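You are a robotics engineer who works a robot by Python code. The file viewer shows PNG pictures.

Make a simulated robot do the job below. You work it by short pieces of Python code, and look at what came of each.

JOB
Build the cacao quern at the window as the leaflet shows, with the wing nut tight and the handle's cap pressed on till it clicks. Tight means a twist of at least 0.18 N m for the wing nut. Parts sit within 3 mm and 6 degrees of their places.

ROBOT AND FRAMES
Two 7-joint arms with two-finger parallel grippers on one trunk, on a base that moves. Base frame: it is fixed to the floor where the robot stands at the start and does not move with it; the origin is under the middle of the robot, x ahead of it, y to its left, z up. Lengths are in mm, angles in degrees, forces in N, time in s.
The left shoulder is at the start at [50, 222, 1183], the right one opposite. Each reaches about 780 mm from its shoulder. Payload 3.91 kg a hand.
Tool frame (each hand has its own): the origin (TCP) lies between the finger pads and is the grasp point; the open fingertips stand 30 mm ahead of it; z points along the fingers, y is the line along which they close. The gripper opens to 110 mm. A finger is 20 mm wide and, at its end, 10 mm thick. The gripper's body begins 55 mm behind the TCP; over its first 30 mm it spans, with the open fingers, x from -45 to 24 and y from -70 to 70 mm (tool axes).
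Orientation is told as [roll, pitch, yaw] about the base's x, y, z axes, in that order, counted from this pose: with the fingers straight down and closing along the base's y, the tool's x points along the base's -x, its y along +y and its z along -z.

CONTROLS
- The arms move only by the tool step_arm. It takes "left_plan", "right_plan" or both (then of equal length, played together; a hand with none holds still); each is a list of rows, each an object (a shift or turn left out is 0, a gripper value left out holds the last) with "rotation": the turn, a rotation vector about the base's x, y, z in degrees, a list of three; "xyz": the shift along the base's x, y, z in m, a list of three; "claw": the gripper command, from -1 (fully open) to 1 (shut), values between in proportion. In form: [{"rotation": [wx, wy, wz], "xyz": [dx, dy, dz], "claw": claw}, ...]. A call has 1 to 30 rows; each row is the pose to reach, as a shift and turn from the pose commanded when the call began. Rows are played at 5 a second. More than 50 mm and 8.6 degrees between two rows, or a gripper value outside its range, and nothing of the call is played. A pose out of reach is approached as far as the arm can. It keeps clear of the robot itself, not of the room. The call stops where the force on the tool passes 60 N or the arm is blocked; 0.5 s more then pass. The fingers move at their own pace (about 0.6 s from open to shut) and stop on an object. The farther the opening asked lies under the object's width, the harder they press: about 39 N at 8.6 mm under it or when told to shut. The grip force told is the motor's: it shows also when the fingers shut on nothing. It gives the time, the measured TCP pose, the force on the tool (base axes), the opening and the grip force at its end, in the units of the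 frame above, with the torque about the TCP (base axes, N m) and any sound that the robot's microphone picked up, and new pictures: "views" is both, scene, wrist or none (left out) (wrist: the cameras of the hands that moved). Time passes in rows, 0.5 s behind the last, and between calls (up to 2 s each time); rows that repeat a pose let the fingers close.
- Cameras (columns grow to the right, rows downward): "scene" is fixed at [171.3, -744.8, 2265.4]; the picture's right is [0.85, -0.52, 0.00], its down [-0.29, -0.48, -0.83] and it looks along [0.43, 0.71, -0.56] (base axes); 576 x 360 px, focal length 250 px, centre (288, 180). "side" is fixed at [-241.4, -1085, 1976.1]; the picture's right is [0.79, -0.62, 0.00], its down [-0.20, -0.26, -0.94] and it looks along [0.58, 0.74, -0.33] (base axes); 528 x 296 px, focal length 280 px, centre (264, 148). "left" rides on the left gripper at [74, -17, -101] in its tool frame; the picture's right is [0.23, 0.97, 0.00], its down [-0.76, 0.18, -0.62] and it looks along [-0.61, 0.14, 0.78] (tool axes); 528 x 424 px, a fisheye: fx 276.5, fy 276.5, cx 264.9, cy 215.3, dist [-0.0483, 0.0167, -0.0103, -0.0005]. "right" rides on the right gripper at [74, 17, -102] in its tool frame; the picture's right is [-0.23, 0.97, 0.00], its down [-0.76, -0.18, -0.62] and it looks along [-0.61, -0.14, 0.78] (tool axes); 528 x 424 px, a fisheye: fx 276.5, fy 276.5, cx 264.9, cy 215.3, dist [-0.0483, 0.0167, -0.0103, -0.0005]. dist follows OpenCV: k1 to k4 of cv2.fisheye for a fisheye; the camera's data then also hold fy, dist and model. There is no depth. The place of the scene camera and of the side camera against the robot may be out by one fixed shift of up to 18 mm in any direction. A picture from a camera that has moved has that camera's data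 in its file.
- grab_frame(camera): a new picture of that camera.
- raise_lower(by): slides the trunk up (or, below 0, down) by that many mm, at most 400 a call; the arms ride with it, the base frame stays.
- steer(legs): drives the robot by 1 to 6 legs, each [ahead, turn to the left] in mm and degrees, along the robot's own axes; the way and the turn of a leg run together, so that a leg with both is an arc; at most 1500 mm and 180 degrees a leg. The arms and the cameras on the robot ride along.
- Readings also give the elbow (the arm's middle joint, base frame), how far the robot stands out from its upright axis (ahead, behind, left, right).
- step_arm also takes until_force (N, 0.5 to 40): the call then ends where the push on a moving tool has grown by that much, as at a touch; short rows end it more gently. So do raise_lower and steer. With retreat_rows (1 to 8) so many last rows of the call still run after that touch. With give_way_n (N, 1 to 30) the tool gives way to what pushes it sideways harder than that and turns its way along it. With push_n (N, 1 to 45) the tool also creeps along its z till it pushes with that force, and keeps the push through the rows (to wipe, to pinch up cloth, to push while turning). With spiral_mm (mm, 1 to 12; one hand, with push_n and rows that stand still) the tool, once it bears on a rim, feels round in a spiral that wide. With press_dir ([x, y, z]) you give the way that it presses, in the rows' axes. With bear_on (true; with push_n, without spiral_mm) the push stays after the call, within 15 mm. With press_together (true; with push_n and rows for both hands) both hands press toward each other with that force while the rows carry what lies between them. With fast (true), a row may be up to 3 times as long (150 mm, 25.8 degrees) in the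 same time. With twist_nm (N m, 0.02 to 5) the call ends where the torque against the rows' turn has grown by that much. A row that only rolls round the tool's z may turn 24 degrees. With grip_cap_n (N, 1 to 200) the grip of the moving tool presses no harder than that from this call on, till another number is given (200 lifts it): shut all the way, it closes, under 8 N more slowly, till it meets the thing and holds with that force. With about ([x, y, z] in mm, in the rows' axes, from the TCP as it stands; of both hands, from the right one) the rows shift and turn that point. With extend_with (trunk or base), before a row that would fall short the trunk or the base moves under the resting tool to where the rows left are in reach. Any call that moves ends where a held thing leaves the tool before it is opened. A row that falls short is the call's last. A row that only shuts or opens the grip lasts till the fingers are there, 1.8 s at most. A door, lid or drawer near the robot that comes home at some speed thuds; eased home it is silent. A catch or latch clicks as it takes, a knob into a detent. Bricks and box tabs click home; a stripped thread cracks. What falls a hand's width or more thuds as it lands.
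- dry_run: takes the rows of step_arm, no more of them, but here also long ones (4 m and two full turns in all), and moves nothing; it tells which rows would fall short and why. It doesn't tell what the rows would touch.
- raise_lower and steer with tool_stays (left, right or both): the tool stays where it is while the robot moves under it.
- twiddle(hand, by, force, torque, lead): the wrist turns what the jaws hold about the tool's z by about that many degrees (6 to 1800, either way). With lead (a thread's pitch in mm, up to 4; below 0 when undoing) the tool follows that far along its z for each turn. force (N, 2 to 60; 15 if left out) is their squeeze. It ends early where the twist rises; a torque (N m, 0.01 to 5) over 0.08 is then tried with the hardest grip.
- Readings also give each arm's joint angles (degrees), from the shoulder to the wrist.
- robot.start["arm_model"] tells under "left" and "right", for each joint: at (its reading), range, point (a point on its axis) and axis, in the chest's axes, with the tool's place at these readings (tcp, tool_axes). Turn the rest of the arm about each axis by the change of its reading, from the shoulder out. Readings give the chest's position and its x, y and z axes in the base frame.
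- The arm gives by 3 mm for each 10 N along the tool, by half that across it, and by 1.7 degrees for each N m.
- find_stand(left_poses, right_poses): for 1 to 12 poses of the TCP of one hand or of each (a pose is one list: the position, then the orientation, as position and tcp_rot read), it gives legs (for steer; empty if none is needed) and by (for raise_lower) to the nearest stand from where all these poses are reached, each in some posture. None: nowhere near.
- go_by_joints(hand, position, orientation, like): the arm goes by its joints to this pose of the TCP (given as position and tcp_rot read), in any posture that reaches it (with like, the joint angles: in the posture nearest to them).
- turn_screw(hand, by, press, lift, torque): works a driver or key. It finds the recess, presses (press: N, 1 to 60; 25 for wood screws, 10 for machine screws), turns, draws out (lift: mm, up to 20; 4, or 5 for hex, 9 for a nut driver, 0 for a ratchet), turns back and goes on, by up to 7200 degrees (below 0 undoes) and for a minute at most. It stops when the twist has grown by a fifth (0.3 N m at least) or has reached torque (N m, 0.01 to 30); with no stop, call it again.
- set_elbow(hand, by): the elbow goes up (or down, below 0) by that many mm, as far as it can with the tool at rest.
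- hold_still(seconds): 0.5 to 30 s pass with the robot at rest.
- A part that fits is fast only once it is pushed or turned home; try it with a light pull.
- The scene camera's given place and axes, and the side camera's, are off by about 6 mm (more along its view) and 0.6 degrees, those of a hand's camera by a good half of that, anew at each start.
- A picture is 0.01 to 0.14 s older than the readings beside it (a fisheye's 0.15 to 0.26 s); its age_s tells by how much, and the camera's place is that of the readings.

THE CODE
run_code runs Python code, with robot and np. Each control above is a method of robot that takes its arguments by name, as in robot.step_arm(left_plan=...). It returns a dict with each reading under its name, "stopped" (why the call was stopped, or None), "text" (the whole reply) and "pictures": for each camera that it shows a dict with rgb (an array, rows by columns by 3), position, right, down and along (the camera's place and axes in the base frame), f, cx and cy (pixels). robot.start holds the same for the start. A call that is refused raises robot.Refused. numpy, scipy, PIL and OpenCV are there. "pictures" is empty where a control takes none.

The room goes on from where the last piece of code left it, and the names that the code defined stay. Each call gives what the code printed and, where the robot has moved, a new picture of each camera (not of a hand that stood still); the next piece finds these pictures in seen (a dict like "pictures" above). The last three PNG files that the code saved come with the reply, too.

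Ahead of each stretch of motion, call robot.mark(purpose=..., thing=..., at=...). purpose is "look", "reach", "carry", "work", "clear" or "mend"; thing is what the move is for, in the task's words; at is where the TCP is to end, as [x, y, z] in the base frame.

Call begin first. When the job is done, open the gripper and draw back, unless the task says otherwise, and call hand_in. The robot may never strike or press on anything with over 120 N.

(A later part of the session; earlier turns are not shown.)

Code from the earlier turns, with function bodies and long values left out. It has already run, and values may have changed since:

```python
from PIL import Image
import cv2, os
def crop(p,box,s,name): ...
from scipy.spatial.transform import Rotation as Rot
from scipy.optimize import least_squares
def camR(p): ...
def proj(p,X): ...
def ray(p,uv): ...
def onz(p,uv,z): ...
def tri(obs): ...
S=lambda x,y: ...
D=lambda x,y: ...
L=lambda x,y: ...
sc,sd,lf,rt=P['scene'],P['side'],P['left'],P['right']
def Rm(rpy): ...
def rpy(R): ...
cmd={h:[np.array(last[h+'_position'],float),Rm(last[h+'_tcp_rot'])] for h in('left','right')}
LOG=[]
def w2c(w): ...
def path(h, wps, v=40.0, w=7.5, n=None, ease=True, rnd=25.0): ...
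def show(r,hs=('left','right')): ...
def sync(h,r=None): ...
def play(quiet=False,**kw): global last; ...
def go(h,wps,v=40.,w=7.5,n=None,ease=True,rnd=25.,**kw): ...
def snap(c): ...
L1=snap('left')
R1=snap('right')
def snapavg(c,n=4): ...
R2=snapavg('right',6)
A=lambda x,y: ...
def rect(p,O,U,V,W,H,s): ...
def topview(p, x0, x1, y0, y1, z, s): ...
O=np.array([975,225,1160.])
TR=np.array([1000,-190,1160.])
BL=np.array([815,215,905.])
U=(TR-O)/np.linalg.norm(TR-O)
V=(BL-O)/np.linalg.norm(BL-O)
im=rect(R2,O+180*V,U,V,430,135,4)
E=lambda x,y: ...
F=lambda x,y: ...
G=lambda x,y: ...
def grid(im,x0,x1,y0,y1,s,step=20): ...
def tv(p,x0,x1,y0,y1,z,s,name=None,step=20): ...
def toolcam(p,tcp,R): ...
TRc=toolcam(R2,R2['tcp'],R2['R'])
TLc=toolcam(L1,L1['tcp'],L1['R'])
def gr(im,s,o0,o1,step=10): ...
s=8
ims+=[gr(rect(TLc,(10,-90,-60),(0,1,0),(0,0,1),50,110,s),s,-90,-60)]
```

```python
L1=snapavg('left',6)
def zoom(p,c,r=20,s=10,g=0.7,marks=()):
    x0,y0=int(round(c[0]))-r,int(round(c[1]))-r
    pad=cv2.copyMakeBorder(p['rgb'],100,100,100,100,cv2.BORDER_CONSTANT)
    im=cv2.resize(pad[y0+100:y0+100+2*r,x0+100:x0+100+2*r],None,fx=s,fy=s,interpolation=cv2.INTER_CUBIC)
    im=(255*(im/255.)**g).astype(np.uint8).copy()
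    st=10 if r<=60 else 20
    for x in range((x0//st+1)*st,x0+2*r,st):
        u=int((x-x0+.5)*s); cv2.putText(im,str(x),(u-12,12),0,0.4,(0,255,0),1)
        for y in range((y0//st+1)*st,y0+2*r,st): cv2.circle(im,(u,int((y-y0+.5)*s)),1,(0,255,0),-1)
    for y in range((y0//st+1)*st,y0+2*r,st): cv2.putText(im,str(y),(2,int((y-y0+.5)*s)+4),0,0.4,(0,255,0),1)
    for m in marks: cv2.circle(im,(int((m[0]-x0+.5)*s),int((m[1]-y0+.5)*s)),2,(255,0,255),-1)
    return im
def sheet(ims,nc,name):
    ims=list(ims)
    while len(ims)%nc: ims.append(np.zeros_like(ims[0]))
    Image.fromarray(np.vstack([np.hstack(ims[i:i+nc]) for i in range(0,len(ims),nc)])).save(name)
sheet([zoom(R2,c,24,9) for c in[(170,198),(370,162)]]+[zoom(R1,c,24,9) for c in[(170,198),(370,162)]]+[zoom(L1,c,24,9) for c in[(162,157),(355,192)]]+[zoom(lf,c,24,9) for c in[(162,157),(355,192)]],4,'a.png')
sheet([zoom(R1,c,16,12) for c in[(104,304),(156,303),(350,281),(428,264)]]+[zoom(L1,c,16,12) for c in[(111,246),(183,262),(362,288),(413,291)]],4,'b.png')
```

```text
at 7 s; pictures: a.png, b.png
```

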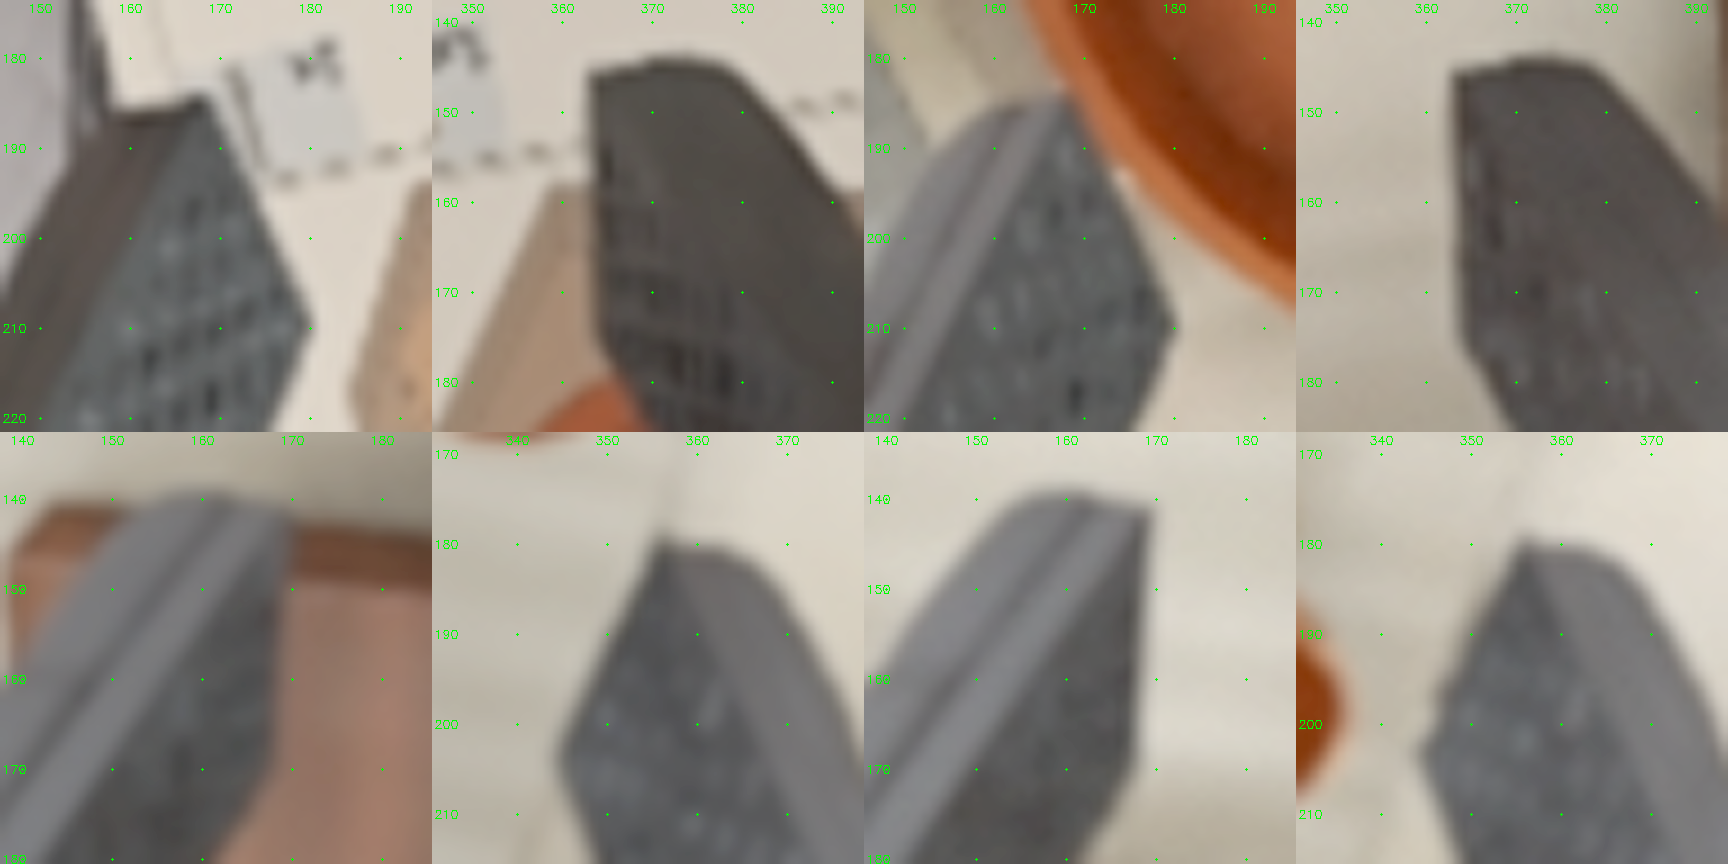

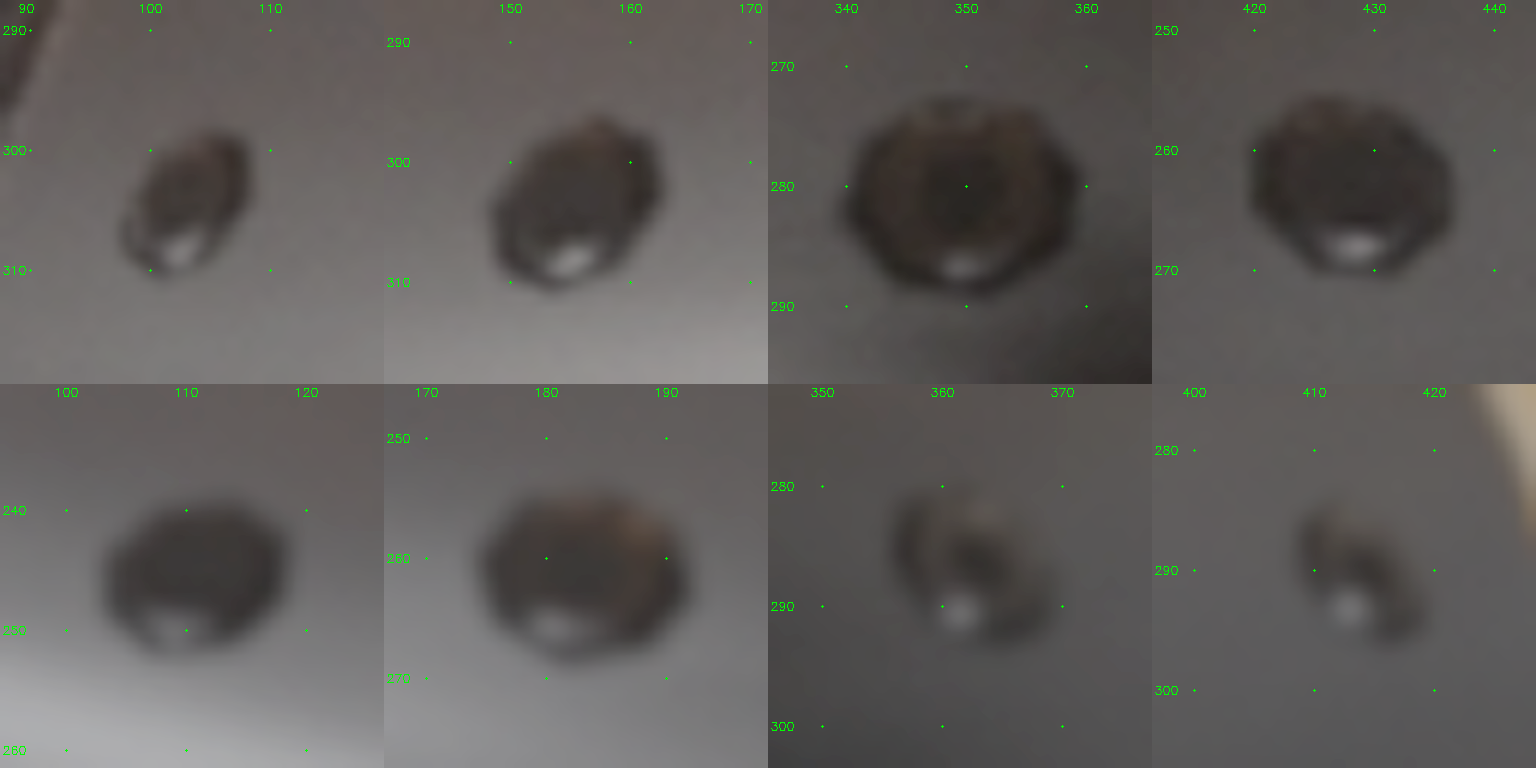

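```python
NOM={'right':dict(position=np.array([74.2,17,-102.]),M=None),'left':dict(position=np.array([74.2,-17,-101.]),M=None)}
def orth(M):
    U,_,Vt=np.linalg.svd(M); return U@Vt
NOM['right']['M']=orth(np.array([[-0.2265,0.974,0],[-0.762,-0.1773,-0.6228],[-0.6065,-0.141,0.7823]]))
NOM['left']['M']=orth(np.array([[0.2265,0.974,0],[-0.762,0.1773,-0.6228],[-0.6065,0.141,0.7823]]))
for p,h in((rt,'right'),(lf,'left')):
    p['tcp']=np.array(robot.start[h+'_position']); p['R']=Rm(robot.start[h+'_tcp_rot'])
for p,h in((rt,'right'),(R1,'right'),(R2,'right'),(lf,'left'),(L1,'left')): p['h']=h
for p in(rt,R1,R2,lf,L1):
    q=toolcam(p,p['tcp'],p['R']); print(p['h'],q['position']-NOM[p['h']]['position'],Rot.from_matrix(camR(q).T@NOM[p['h']]['M']).as_rotvec(degrees=True))
def mount(h,d):
    # camera in tool frame with correction d (mm, deg)
    M=NOM[h]['M']@Rot.from_rotvec(d[3:6],degrees=True).as_matrix().T
    return dict(position=NOM[h]['position']+d[:3],right=M[0],down=M[1],along=M[2],f=276.5,fy=276.5,cx=264.9,cy=215.3,dist=rt['dist'],model='fisheye')
def edgepts(p,a,b,n=8,r=4):
    g=cv2.GaussianBlur(p['rgb'].astype(np.float32).mean(2),(0,0),0.7)
    from scipy.ndimage import map_coordinates
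    a=np.array(a,float);b=np.array(b,float);d=(b-a)/np.linalg.norm(b-a);nn=np.array([-d[1],d[0]]);out=[]
    for t in np.linspace(0,1,n):
        s=np.arange(-r,r+.01,.1); q=a+(b-a)*t+s[:,None]*nn
        v=np.abs(np.gradient(map_coordinates(g,[q[:,1],q[:,0]],order=3))); out.append(q[np.argmax(v)])
    return np.array(out)
FE={'right':[(-1,edgepts(R2,(178.5,216),(160,272),r=5)),(1,edgepts(rt,(367,181),(385,215),r=4))],
    'left':[(-1,edgepts(lf,(164,177),(147,210),r=5)),(1,edgepts(lf,(346,210),(363,256),r=5))]}
FC={'right':[((1,-1),(168.3,183.5)),((-1,-1),(180.3,210)),((1,1),(362.7,145.5)),((-1,1),(363.6,175))],
    'left':[((1,-1),(169.7,141.3)),((-1,-1),(167.5,169.5)),((1,1),(355.3,178.8)),((-1,1),(344.2,203.5))]}
SCW={'right':[(103,304.2),(155.5,303.5),(349.6,280.7),(428.2,263.1)],'left':[(110.8,245.7),(183,261.7),(362.3,287),(413.8,290.3)]}
def selfres(x):
    res=[]; sx,sz,y1,y2,a,hw,zt=x[12:19]
    for i,h in enumerate(('right','left')):
        c=mount(h,x[6*i:6*i+6])
        for (sa,sb),uv in FC[h]: res+=list((proj(c,(sa*a,sb*hw,zt))[0]-uv)/0.6)
        res+=list(((proj(c,[(sx,y,sz) for y in(-y2,-y1,y1,y2)])-SCW[h])/0.4).ravel())
        for sb,pts in FE[h]:
            n=np.cross(np.array([-a,sb*hw,0])-c['position'],[0,0,1]); n/=np.linalg.norm(n)
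            res+=list(ray(c,pts)@n*276/1.0)
        res+=list(x[6*i:6*i+3]/3)+list(x[6*i+3:6*i+6]/0.5)
    res+=[(a-9.7)/0.5,(hw-55)/0.3,(zt-30)/0.5]
    return np.array(res)
x0=np.r_[np.zeros(12),24,-62,25,45,10,55,30]
so=least_squares(selfres,x0); print(so.x,so.cost); print(so.fun)
print(np.sqrt(np.diag(np.linalg.inv(so.jac.T@so.jac))))
```

```text
right [-0.13 -1.09 -0.37] [0.13 0.02 0.13]
right [ 1.47  1.01 -0.07] [ 0.15 -0.02  0.06]
right [-0.04 -0.7  -0.39] [-0.14  0.05 -0.05]
left [-0.12  0.    0.23] [ 0.04 -0.16  0.02]
left [0.1  1.23 0.33] [-0.01 -0.17  0.03]
[  0.18  -0.32   2.67  -0.     0.27  -0.41   2.42   0.7   -5.18  -0.02  -0.26  -0.03  22.77 -61.9   24.84  45.28   9.45  54.92  30.07] 6.227416556454659
[ 0.11  0.56  0.31 -1.02 -0.16 -0.09  0.48  0.78  0.13  0.39 -0.    0.02 -0.02  0.34 -0.3  -0.61  0.04  0.11  0.23  0.19  0.39  0.13  0.12  0.25 -0.13 -0.17
 -0.07 -0.24  0.02 -0.09 -0.07 -0.21  0.06 -0.11  0.89 -0.    0.54 -0.81 -0.17 -0.71  0.75  0.28  0.55  0.28 -0.26  0.23 -0.4   0.34  0.06  0.05  0.25 -0.49
 -0.12 -0.04  0.03 -0.27 -0.1   0.36 -0.13  0.06 -0.09 -0.06  0.03 -0.03  0.04  0.06  0.21  0.3   0.32  0.19  0.81  0.23 -1.73 -0.04 -0.52 -0.06 -0.5  -0.28
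  0.14]
[0.68 0.49 0.92 0.13 0.27 0.15 0.71 0.5  0.94 0.13 0.27 0.14 0.88 0.95 0.41 0.72 0.13 0.28 0.49]
at 7 s; pictures: none, as the robot has not moved
```

```python
CAL={'right':so.x[:6].copy(),'left':so.x[6:12].copy()}
def toolpose(p,wcam=0.5):
    h=p['h']; Rc=camR(p).T@NOM[h]['M']; tc=p['position']-Rc@NOM[h]['position']
    dR=Rot.from_matrix(Rc@p['R'].T).as_rotvec()
    return wcam*tc+(1-wcam)*p['tcp'],Rot.from_rotvec(wcam*dR).as_matrix()@p['R']
def fix(p,cal=None,dp=None,wcam=0.5):
    h=p['h']; t,R=toolpose(p,wcam)
    if dp is not None: t=t+dp[:3]; R=Rot.from_rotvec(dp[3:],degrees=True).as_matrix()@R
    c=mount(h,(cal or CAL)[h]); c['position']=t+R@c['position']
    for k in('right','down','along'): c[k]=R@c[k]
    c['rgb']=p['rgb']; c['tcp']=t; c['R']=R; c['h']=h
    return c
_snap=snap
def snap(c):
    p=_snap(c); p['h']=c; return p
r0,r1,r2,l0,l1=[fix(p) for p in(rt,R1,R2,lf,L1)]
for nm,a,b in [('pin',(284,802),(1412,702)),('c',(381,785),(1334,765)),('feed',(476,768),(1244,827))]:
    print(nm,tri([(r1,E(*a)),(r2,A(*b))]))
print('spindle top',tri([(r1,E(1326,560)),(l1,F(298,692))]))
print('base corner NL top',tri([(r1,E(1390,183)),(l1,F(657,323)),(l0,L(450,320)),(r0,G(992,124))]))
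print('base corner NL bot',tri([(r1,E(1345,153)),(l1,F(661,290)),(l0,L(453,293)),(r0,G(968,101))]))
print('base corner NR top',tri([(r1,E(997,224)),(l1,F(96,262))]))
print('base corner NR bot',tri([(r1,E(970,206)),(l1,F(122,230))]))
print('blue top',tri([(r1,E(1398,75)),(l1,F(607,196)),(l0,L(408,248)),(r0,G(1004,64))]))
print('nut',tri([(r1,E(1248,38)),(l1,F(488,123)),(l0,L(322,178)),(r0,G(903,32))]))
print('tray hole',tri([(r1,E(318,340)),(r0,G(257,250)),(l1,(49,135)),(l0,(55,170))]))
Image.fromarray(np.hstack([tv(l1,440,760,40,320,935,3),tv(r1,440,760,40,320,935,3)])).save('a.png')
Image.fromarray(np.hstack([tv(r0,440,680,-300,-40,935,3),tv(r1,440,680,-300,-40,935,3)])).save('b.png')
```

```text
pin (array([ 763.18, -256.94,  932.52]), [array([-0.2,  0.3]), array([ 0.2, -0.5])])
c (array([ 760.11, -209.02,  932.65]), [array([-0.2,  0.3]), array([ 0.3, -0.6])])
feed (array([ 757.18, -164.44,  933.21]), [array([-0.2,  0.3]), array([ 0.3, -0.5])])
spindle top (array([ 634.9 ,  165.29, 1029.95]), [array([0. , 0.2]), array([ 0. , -0.2])])
base corner NL top (array([531.57, 257.44, 937.87]), [array([-0.4, -0.4]), array([ 0.3, -0.4]), array([-0.3,  1.2]), array([ 0.1, -0.4])])
base corner NL bot (array([531.98, 257.4 , 910.3 ]), [array([1. , 1.3]), array([ 0.2, -0.8]), array([-0.1, -0.5]), array([-0.5,  0. ])])
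base corner NR top (array([542.82,  61.9 , 937.05]), [array([0.5, 1.6]), array([ 0.1, -1.3])])
base corner NR bot (array([543.54,  61.8 , 912.43]), [array([0.1, 0.4]), array([ 0. , -0.3])])
blue top (array([479.88, 232.68, 962.9 ]), [array([0. , 0.7]), array([ 0.3, -0.8]), array([-0.2,  0.1]), array([0.2, 0.1])])
nut (array([480.91, 189.64, 916.5 ]), [array([0.6, 0.7]), array([ 0.1, -0.8]), array([ 0. , -0.2]), array([-0.3,  0.4])])
tray hole (array([ 554.04, -176.41,  912.03]), [array([0.4, 1. ]), array([0.2, 0.6]), array([ 0.3, -0.5]), array([-0.3, -0.6])])
at 7 s; pictures: a.png, b.png
```

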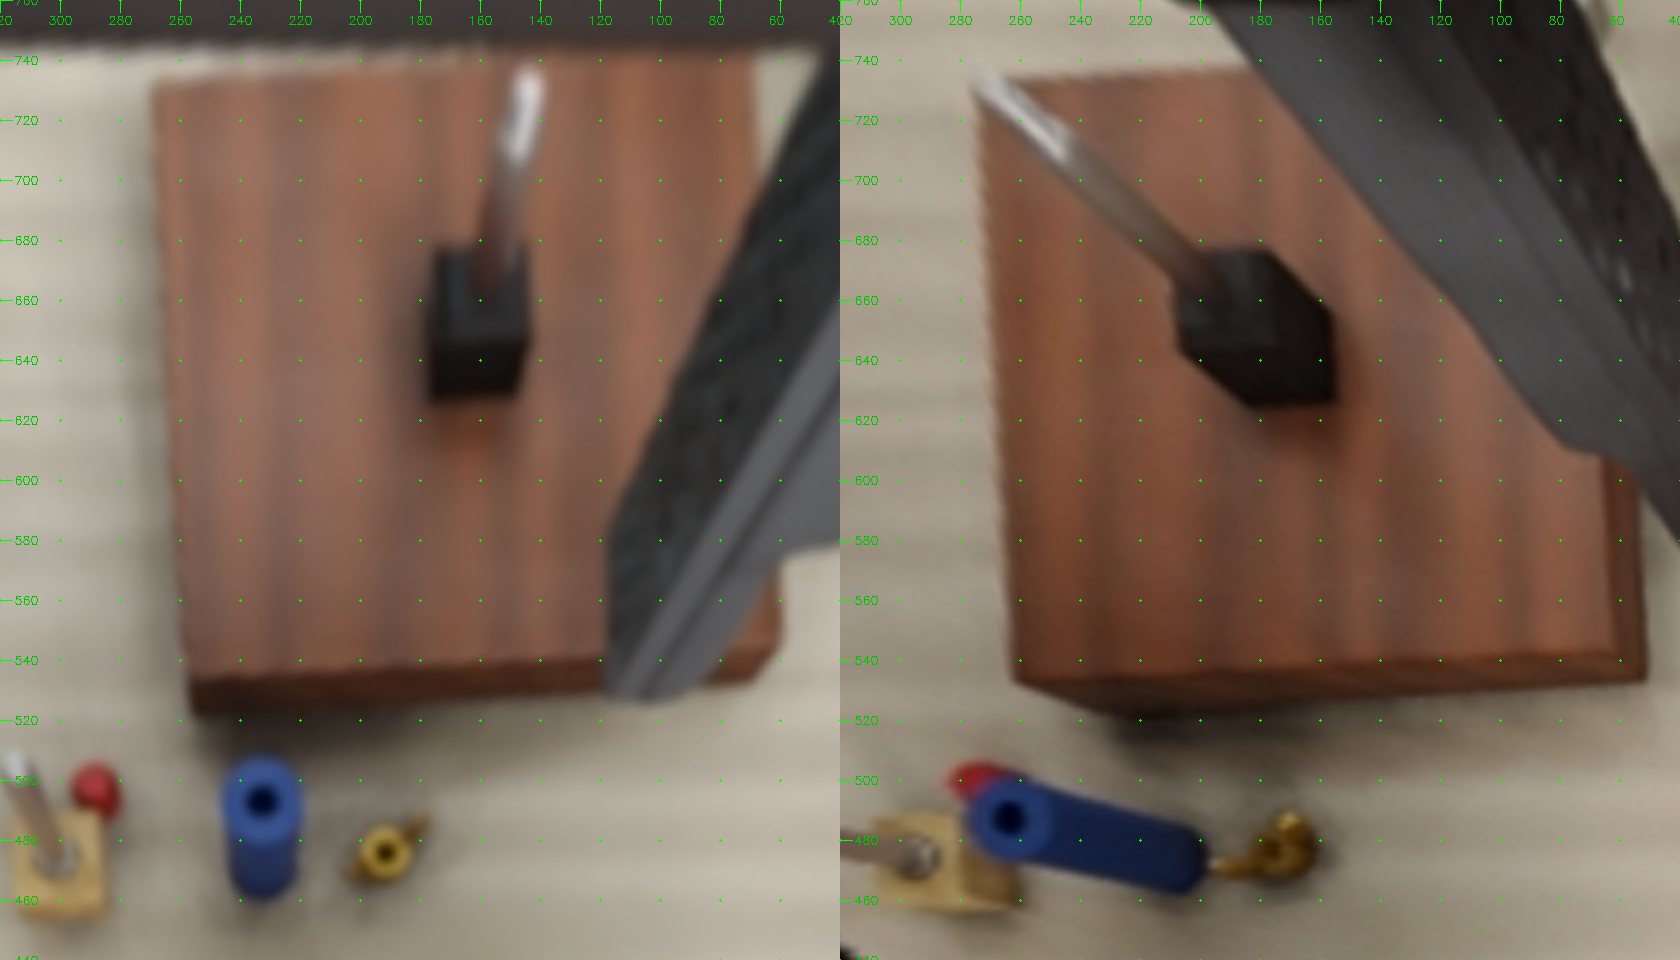

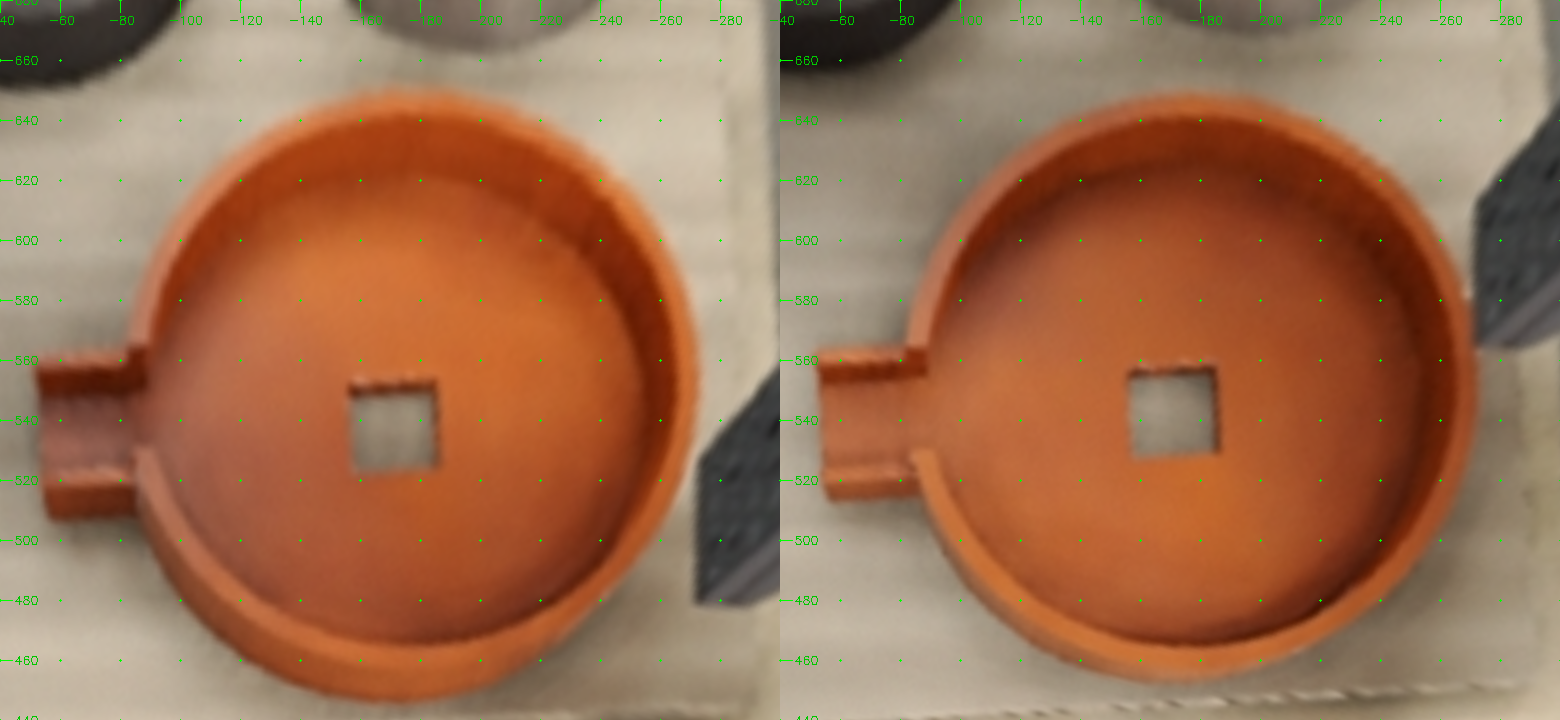

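```python
def u(a): return np.array([np.cos(np.radians(a)),np.sin(np.radians(a)),0.])
Z=np.array([0,0,1.])
TC=np.array([554,-177,0.]); gp=TC+91.5*u(145)
print(gp)
rows=path('right',[((600,-95,1110),(0,-8,-65),70),(gp+Z*1000,(0,0,-125),40)],w=8)
print(len(rows),robot.dry_run(right_plan=rows)['text'])
robot.mark(purpose='reach',thing='tray',at=(gp+Z*946).tolist())
r=play(right_plan=rows)
R3=snapavg('right',3); r3=fix(R3)
print(toolpose(R3,0)[0],toolpose(R3,1)[0],cmd['right'][0])
tv(r3,440,680,-300,-40,935,4,'a.png');
```

```text
[ 479.05 -124.52    0.  ]
20 every row is in reach
right p [ 479.6 -123.9  999.7] rot [   0.     0.2 -125.4] F [ 0.6 -0.2  1.6] T [-0.01  0.02  0.  ] w 39.9 g 0.0 q [ 122.   30. -128.  113.  -70.   63.   14.]
t 11.6 stopped: None {"right joints allow a turn about the tool's z of": [170.0, -190.0], 'stops so far': 1}
[ 479.6 -123.9  999.7] [ 477.71 -124.02  999.07] [ 479.05 -124.52 1000.  ]
at 12 s; pictures: scene, right, side, a.png
```

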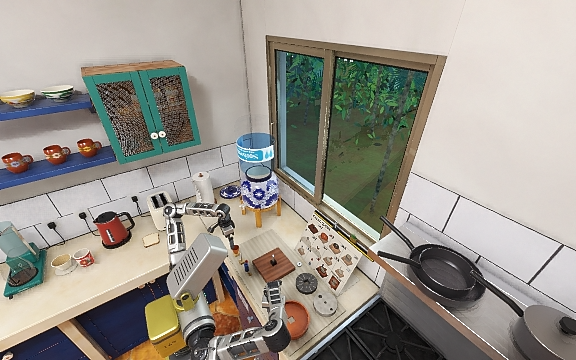

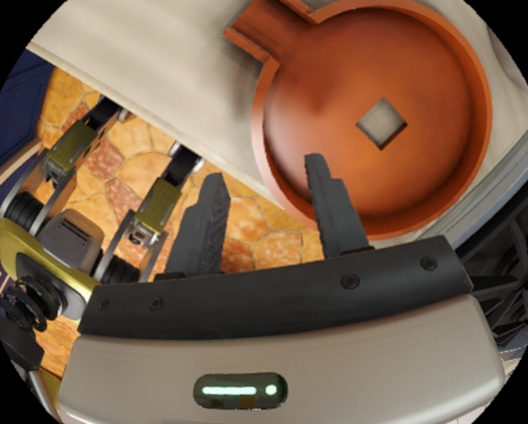

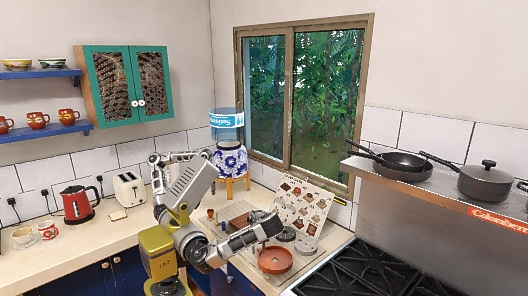

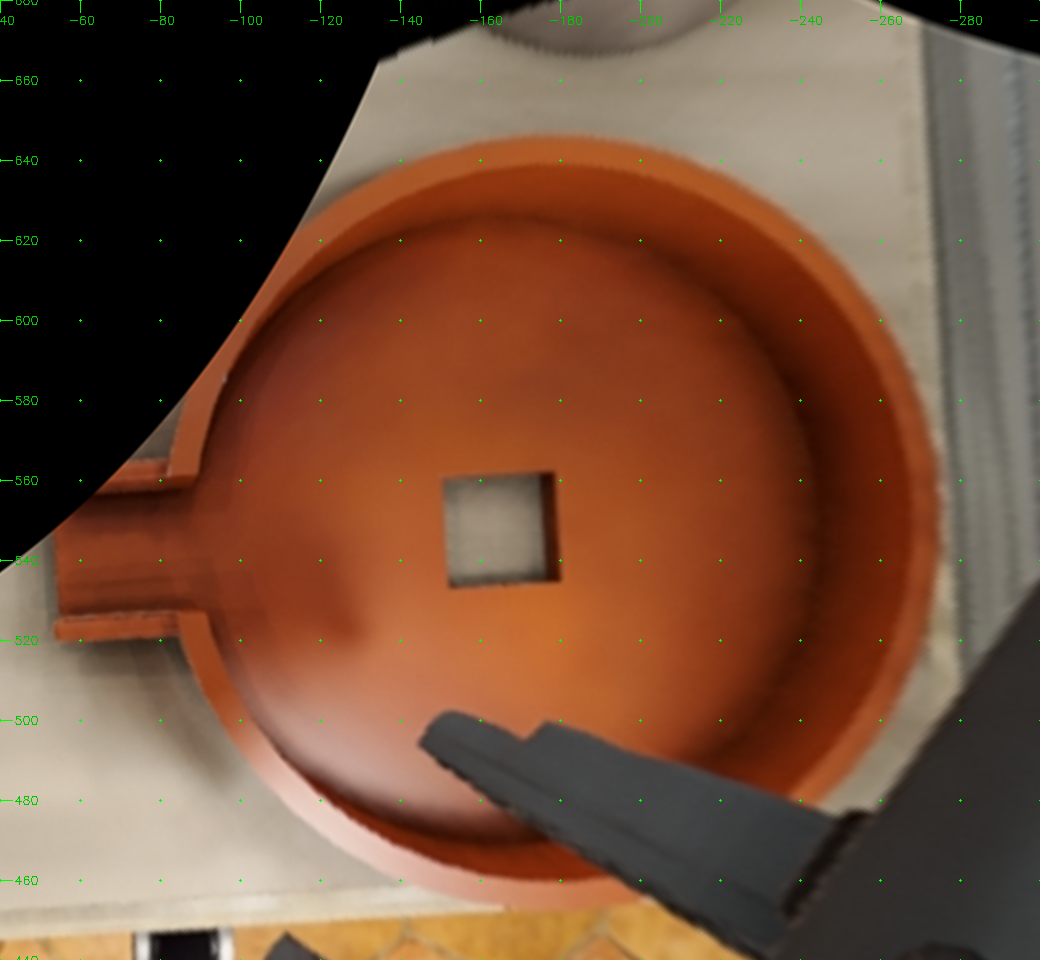

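```python
from scipy.ndimage import map_coordinates
def tvpx(c,x1,y1,z,s,col,row): return tuple(proj(c,(x1-row/s,y1-col/s,z))[0])
def edgefind(c,X,N,r=3.,sig=0.8,chan=None,pol=0):
    # X: 3D pts, N: 3D normals; search the strongest edge across, return pixels
    img=cv2.GaussianBlur(c['rgb'].astype(np.float32),(0,0),sig); out=[];st=[]
    for x,n in zip(X,N):
        a=proj(c,x)[0]; d=proj(c,x+0.5*n)[0]-a; d/=np.linalg.norm(d)
        s=np.arange(-r,r+.01,.1); q=a+s[:,None]*d
        gs=np.array([np.gradient(map_coordinates(img[...,k],[q[:,1],q[:,0]],order=3,prefilter=False)) for k in range(3)])*10
        v=np.linalg.norm(gs,axis=0) if pol==0 else pol*gs.sum(0)/1.7
        i=np.argmax(v); out.append(q[i]); st.append(v[i] if 0<i<len(s)-1 else 0)
    return np.array(out),np.array(st)
def circpts(c,ctr,R,az,r=3,thr=3,pol=0):
    N=np.array([u(a) for a in az]); pts,st=edgefind(c,np.array(ctr)+R*N,N,r,pol=pol); return pts[st>thr]
RAW={'r0':rt,'r1':R1,'r2':R2,'r3':R3,'l0':lf,'l1':L1}
PT={ # name: {pic: pixel}
 'lpin':{'r1':E(284,802),'r2':A(1412,702)},'lc':{'r1':E(381,785),'r2':A(1334,765)},'lfeed':{'r1':E(476,768),'r2':A(1244,827)},
 'sp':{'r1':E(1326,560),'l1':F(298,692)},
 'NLt':{'r1':E(1390,183),'l1':F(657,323),'l0':L(450,320),'r0':G(992,124)},
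 'blue':{'r1':E(1398,75),'l1':F(607,196),'l0':L(408,248),'r0':G(1004,64)},
 'nut':{'l1':F(488,123),'l0':L(322,178)},
}
for nm,a,b,c in zip('abcd',[(347,383),(437,379),(441,469),(352,474)],[(1127,368),(1217,365),(1222,453),(1131,458)],[(443,477),(555,471),(561,582),(448,588)]):
    PT['th'+nm]={'r0':tvpx(r0,680,-40,935,3,*a),'r1':tvpx(r1,680,-40,935,3,b[0]-780,b[1]),'r3':tvpx(r3,680,-40,935,4,*c)}
CI={'trayin':dict(x=[552,-177,937,88],obs={'r0':circpts(r0,(554,-177,935),88.5,np.r_[-60:70:8,115:230:8]),'r1':circpts(r1,(554,-177,935),88.5,np.r_[-90:60:8]),'r3':circpts(r3,(550,-178.7,935),89.5,np.r_[-110:40:8,105:175:8])}),
    'trayout':dict(x=[552,-177,937,94],obs={'r0':circpts(r0,(555,-177,935),94.5,np.r_[-70:50:8]),'r1':circpts(r1,(554,-177,935),94.5,np.r_[-70:40:8]),'r3':circpts(r3,(550,-178.7,935),96.5,np.r_[-60:40:8,105:170:8])})}
FC2=[('right',(1,-1),20,(222.3,172.5)),]
def BA(verbose=True):
    global CAL,DP,PX,CX,XS
    pk=list(RAW); ptk=list(PT); ck=list(CI)
    cams={k:fix(RAW[k]) for k in pk}
    x0=np.r_[CAL['right'],CAL['left'],so.x[12:],np.zeros(6*len(pk)),np.ravel([tri([(cams[k],uv) for k,uv in PT[n].items()])[0] for n in ptk]),np.ravel([CI[k]['x'] for k in ck])]
    o1=19;o2=o1+6*len(pk);o3=o2+3*len(ptk)
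    def f(x):
        cal={'right':x[:6],'left':x[6:12]}; res=[selfres(x)]
        cs={k:fix(RAW[k],cal,x[o1+6*i:o1+6*i+6]) for i,k in enumerate(pk)}
        res.append(x[o1:o2]/np.tile([.6,.6,.5,.08,.08,.08],len(pk)))
        for i,n in enumerate(ptk):
            for k,uv in PT[n].items(): res.append((proj(cs[k],x[o2+3*i:o2+3*i+3])[0]-uv)/0.5)
        for i,n in enumerate(ck):
            cx,cy,cz,R=x[o3+4*i:o3+4*i+4]
            for k,uv in CI[n]['obs'].items():
                Q=onz(cs[k],uv,cz); res.append((np.hypot(Q[:,0]-cx,Q[:,1]-cy)-R)/np.linalg.norm(Q-cs[k]['position'],axis=1)*276/0.8)
        return np.concatenate(res)
    s=least_squares(f,x0,loss='soft_l1',x_scale='jac'); x=s.x; XS=s
    sd_=np.sqrt(np.diag(np.linalg.inv(s.jac.T@s.jac)))
    CAL={'right':x[:6].copy(),'left':x[6:12].copy()}; DP={k:x[o1+6*i:o1+6*i+6] for i,k in enumerate(pk)}
    PX={n:x[o2+3*i:o2+3*i+3] for i,n in enumerate(ptk)}; CX={n:x[o3+4*i:o3+4*i+4] for i,n in enumerate(ck)}
    if verbose:
        print('cost',s.cost,len(s.fun),CAL,sd_[:12],x[12:19])
        for k in pk: print(k,DP[k])
        for i,n in enumerate(ptk): print(n,PX[n],sd_[o2+3*i:o2+3*i+3])
        for i,n in enumerate(ck): print(n,CX[n],sd_[o3+4*i:o3+4*i+4])
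BA()
```

```text
cost 40.40122885803734 285 {'right': array([ 0.4 , -0.01,  1.85,  0.02,  0.34, -0.32]), 'left': array([ 2.73,  0.45, -6.03, -0.06, -0.24, -0.06])} [0.55 0.36 0.84 0.1  0.13 0.12 0.56 0.42 0.89 0.12 0.15 0.13] [ 22.52 -62.26  25.12  45.77   9.48  55.17  29.97]
r0 [0.04 0.12 0.04 0.01 0.   0.03]
r1 [-0.17 -0.01 -0.03 -0.01  0.01 -0.04]
r2 [-0.09  0.15 -0.11  0.02  0.01 -0.01]
r3 [ 0.3  -0.28  0.07 -0.01 -0.   -0.  ]
l0 [ 0.24 -0.1   0.11 -0.01 -0.04 -0.01]
l1 [-0.32  0.1  -0.08  0.01  0.03  0.  ]
lpin [ 762.3  -257.56  932.15] [2.01 2.01 2.82]
lc [ 759.3  -209.52  932.31] [1.99 1.71 2.91]
lfeed [ 756.42 -164.8   932.88] [1.99 1.41 3.02]
sp [ 635.01  165.4  1029.73] [1.92 1.13 2.23]
NLt [531.64 257.63 938.38] [1.53 1.3  2.56]
blue [479.77 232.78 963.24] [1.29 1.05 2.13]
nut [481.42 189.82 917.15] [3.79 1.37 8.25]
tha [ 564.09 -159.04  918.63] [0.86 0.88 1.9 ]
thb [ 565.94 -190.84  917.38] [0.9  1.03 1.85]
thc [ 535.02 -192.68  916.91] [0.75 0.95 1.72]
thd [ 533.36 -161.05  917.03] [0.71 0.81 1.74]
trayin [ 549.7  -175.87  939.57   87.67] [0.67 0.69 1.29 0.41]
trayout [ 550.01 -177.7   935.93   96.69] [0.72 1.48 2.57 1.32]
at 12 s; pictures: none, as the robot has not moved
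```

```python
del CI['trayout']
TC=np.array([549.7,-175.9,0]); gp=TC+91*u(145)
rows=path('right',[(gp+Z*950.5,None,26)],v=25)
e=rows[-1]; rows+=[dict(e,claw=1.0)]*3
r=play(right_plan=rows)
R4=snapavg('right',2); r4=fix(R4)
robot.mark(purpose='carry',thing='tray',at=[583,90,978])
r=go('right',[(gp+Z*1010,)],v=25)
R5=snapavg('right',3); r5=fix(R5)
sheet([R4['rgb'],R5['rgb']],2,'a.png')
```

```text
right p [ 474.  -118.6  971.5] rot [  -0.5    0.  -125.1] F [-1.   0.   0.2] T [ 0.04 -0.09 -0.03] w 0.0 g 0.1 q [ 117.   30. -126.  113.  -75.   62.   16.]
t 13.2 stopped: stopped in row 5 (right hand): the force on the tool passed its limit at 104 N (the readings are from after the stop); the commanded pose is now the measured one {"right joints allow a turn about the tool's z of": [160.0, -190.0], 'stops so far': '2, the hardest at 104 N', 'stopped in row 5 (right hand)': 'the force on the tool passed its limit at 104 N (the readings are from after the stop); the commanded pose is now the measured one'}
right p [ 474.6 -123.6 1011.8] rot [  -0.4    0.6 -125. ] F [ 0.8  0.9 -0.4] T [ 0.03 -0.04 -0.04] w 0.0 g 0.0 q [ 121.   33. -123.  114.  -70.   66.   14.]
t 14.3 stopped: None {"right joints allow a turn about the tool's z of": [170.0, -190.0], 'stops so far': '2, the hardest at 104 N'}
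at 14 s; hardest force stop 104 N; pictures: scene, right, side, a.png
```

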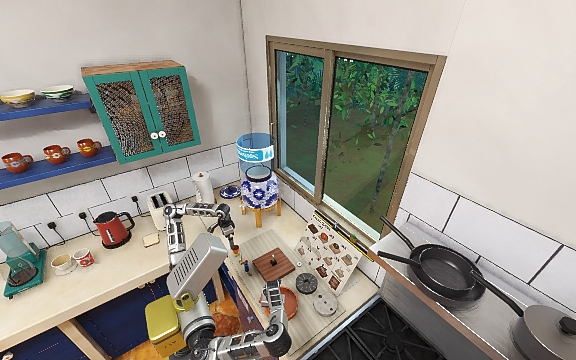

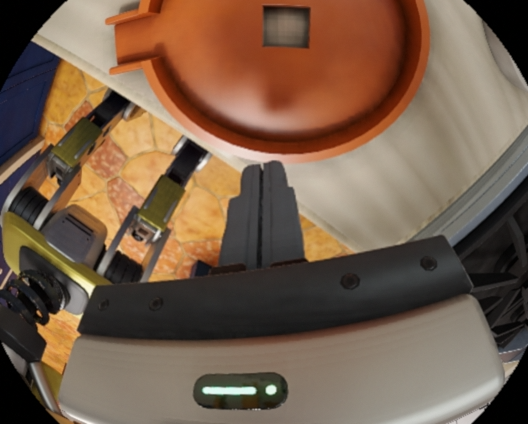

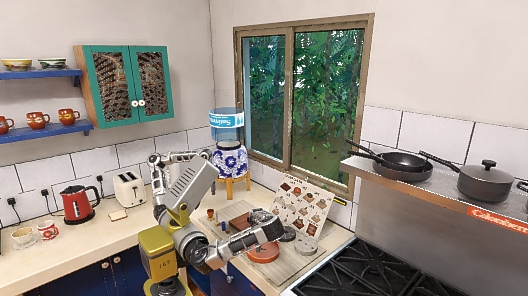

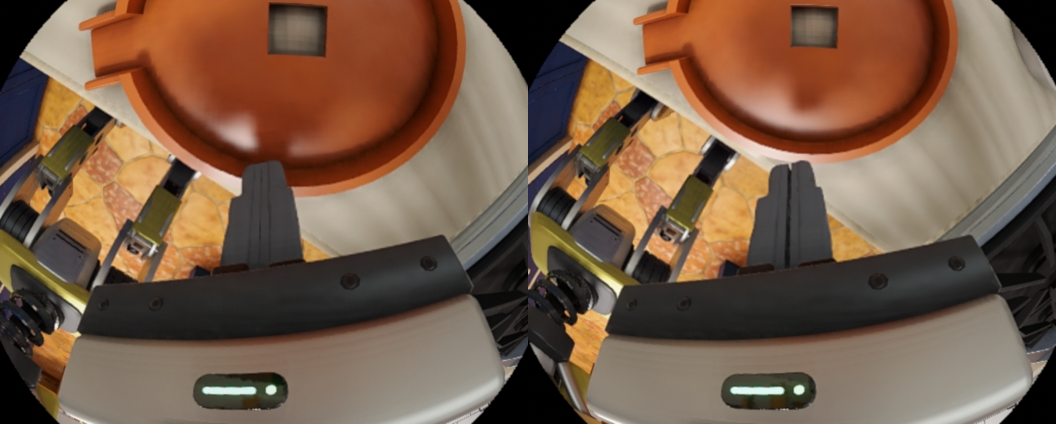

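```python
print(LOG[-2]['text'])
Image.fromarray(np.hstack([tv(r4,420,680,-240,40,939,3),tv(r5,420,680,-240,40,939,3)])).save('a.png')
s1=robot.grab_frame(camera='scene')['pictures']['scene']; d1=robot.grab_frame(camera='side')['pictures']['side']
def cr(p,box,s): return cv2.resize(p['rgb'][box[1]:box[3],box[0]:box[2]],None,fx=s,fy=s,interpolation=cv2.INTER_CUBIC)
sheet([cr(sc,(220,220,360,360),6),cr(s1,(220,220,360,360),6)],2,'b.png')
sheet([cr(sd,(195,180,335,296),6),cr(d1,(195,180,335,296),6)],2,'c.png')
```

```text
clock: 13.2
left_position: [401.9, 250.1, 1232.1]
left_tcp_rot: [0.0, 0.1, 0.1]
left_ft_force: [0.5, 0.2, 0.1]
left_wrist_torque: [0.02, 0.02, 0.01]
left_width: 110.0
left_grasp_force: 0.1
left_joint angles: [-12.5, 129.9, 44.7, 112.0, -43.5, 96.4, -134.7]
left_elbow: [189.5, 442.7, 1374.2]
right_position: [474.0, -118.6, 971.5]
right_tcp_rot: [-0.5, 0.0, -125.1]
right_ft_force: [-1.0, 0.0, 0.2]
right_wrist_torque: [0.04, -0.09, -0.03]
right_width: 0.0
right_grasp_force: 0.1
right_joint angles: [117.0, 30.2, -126.2, 113.1, -74.6, 61.8, 16.5]
right_elbow: [377.5, -357.3, 1291.6]
right joints allow a turn about the tool's z of: [160.0, -190.0]
trunk travel left (down, up): [-425.0, 57.0]
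robot x, y, heading: [85.1, -0.2, 0.3]
stands out: [472.0, 293.0, 516.0, 428.0]
chest position: [83.9, 2.1, 1182.6]
chest axes: [[1.0, 0.0009, 0.0004], [-0.0009, 1.0, -0.0005], [-0.0004, 0.0005, 1.0]]
stops so far: 2, the hardest at 104 N
stopped in row 5 (right hand): the force on the tool passed its limit at 104 N (the readings are from after the stop); the commanded pose is now the measured one
at 14 s; pictures: a.png, b.png, c.png
```

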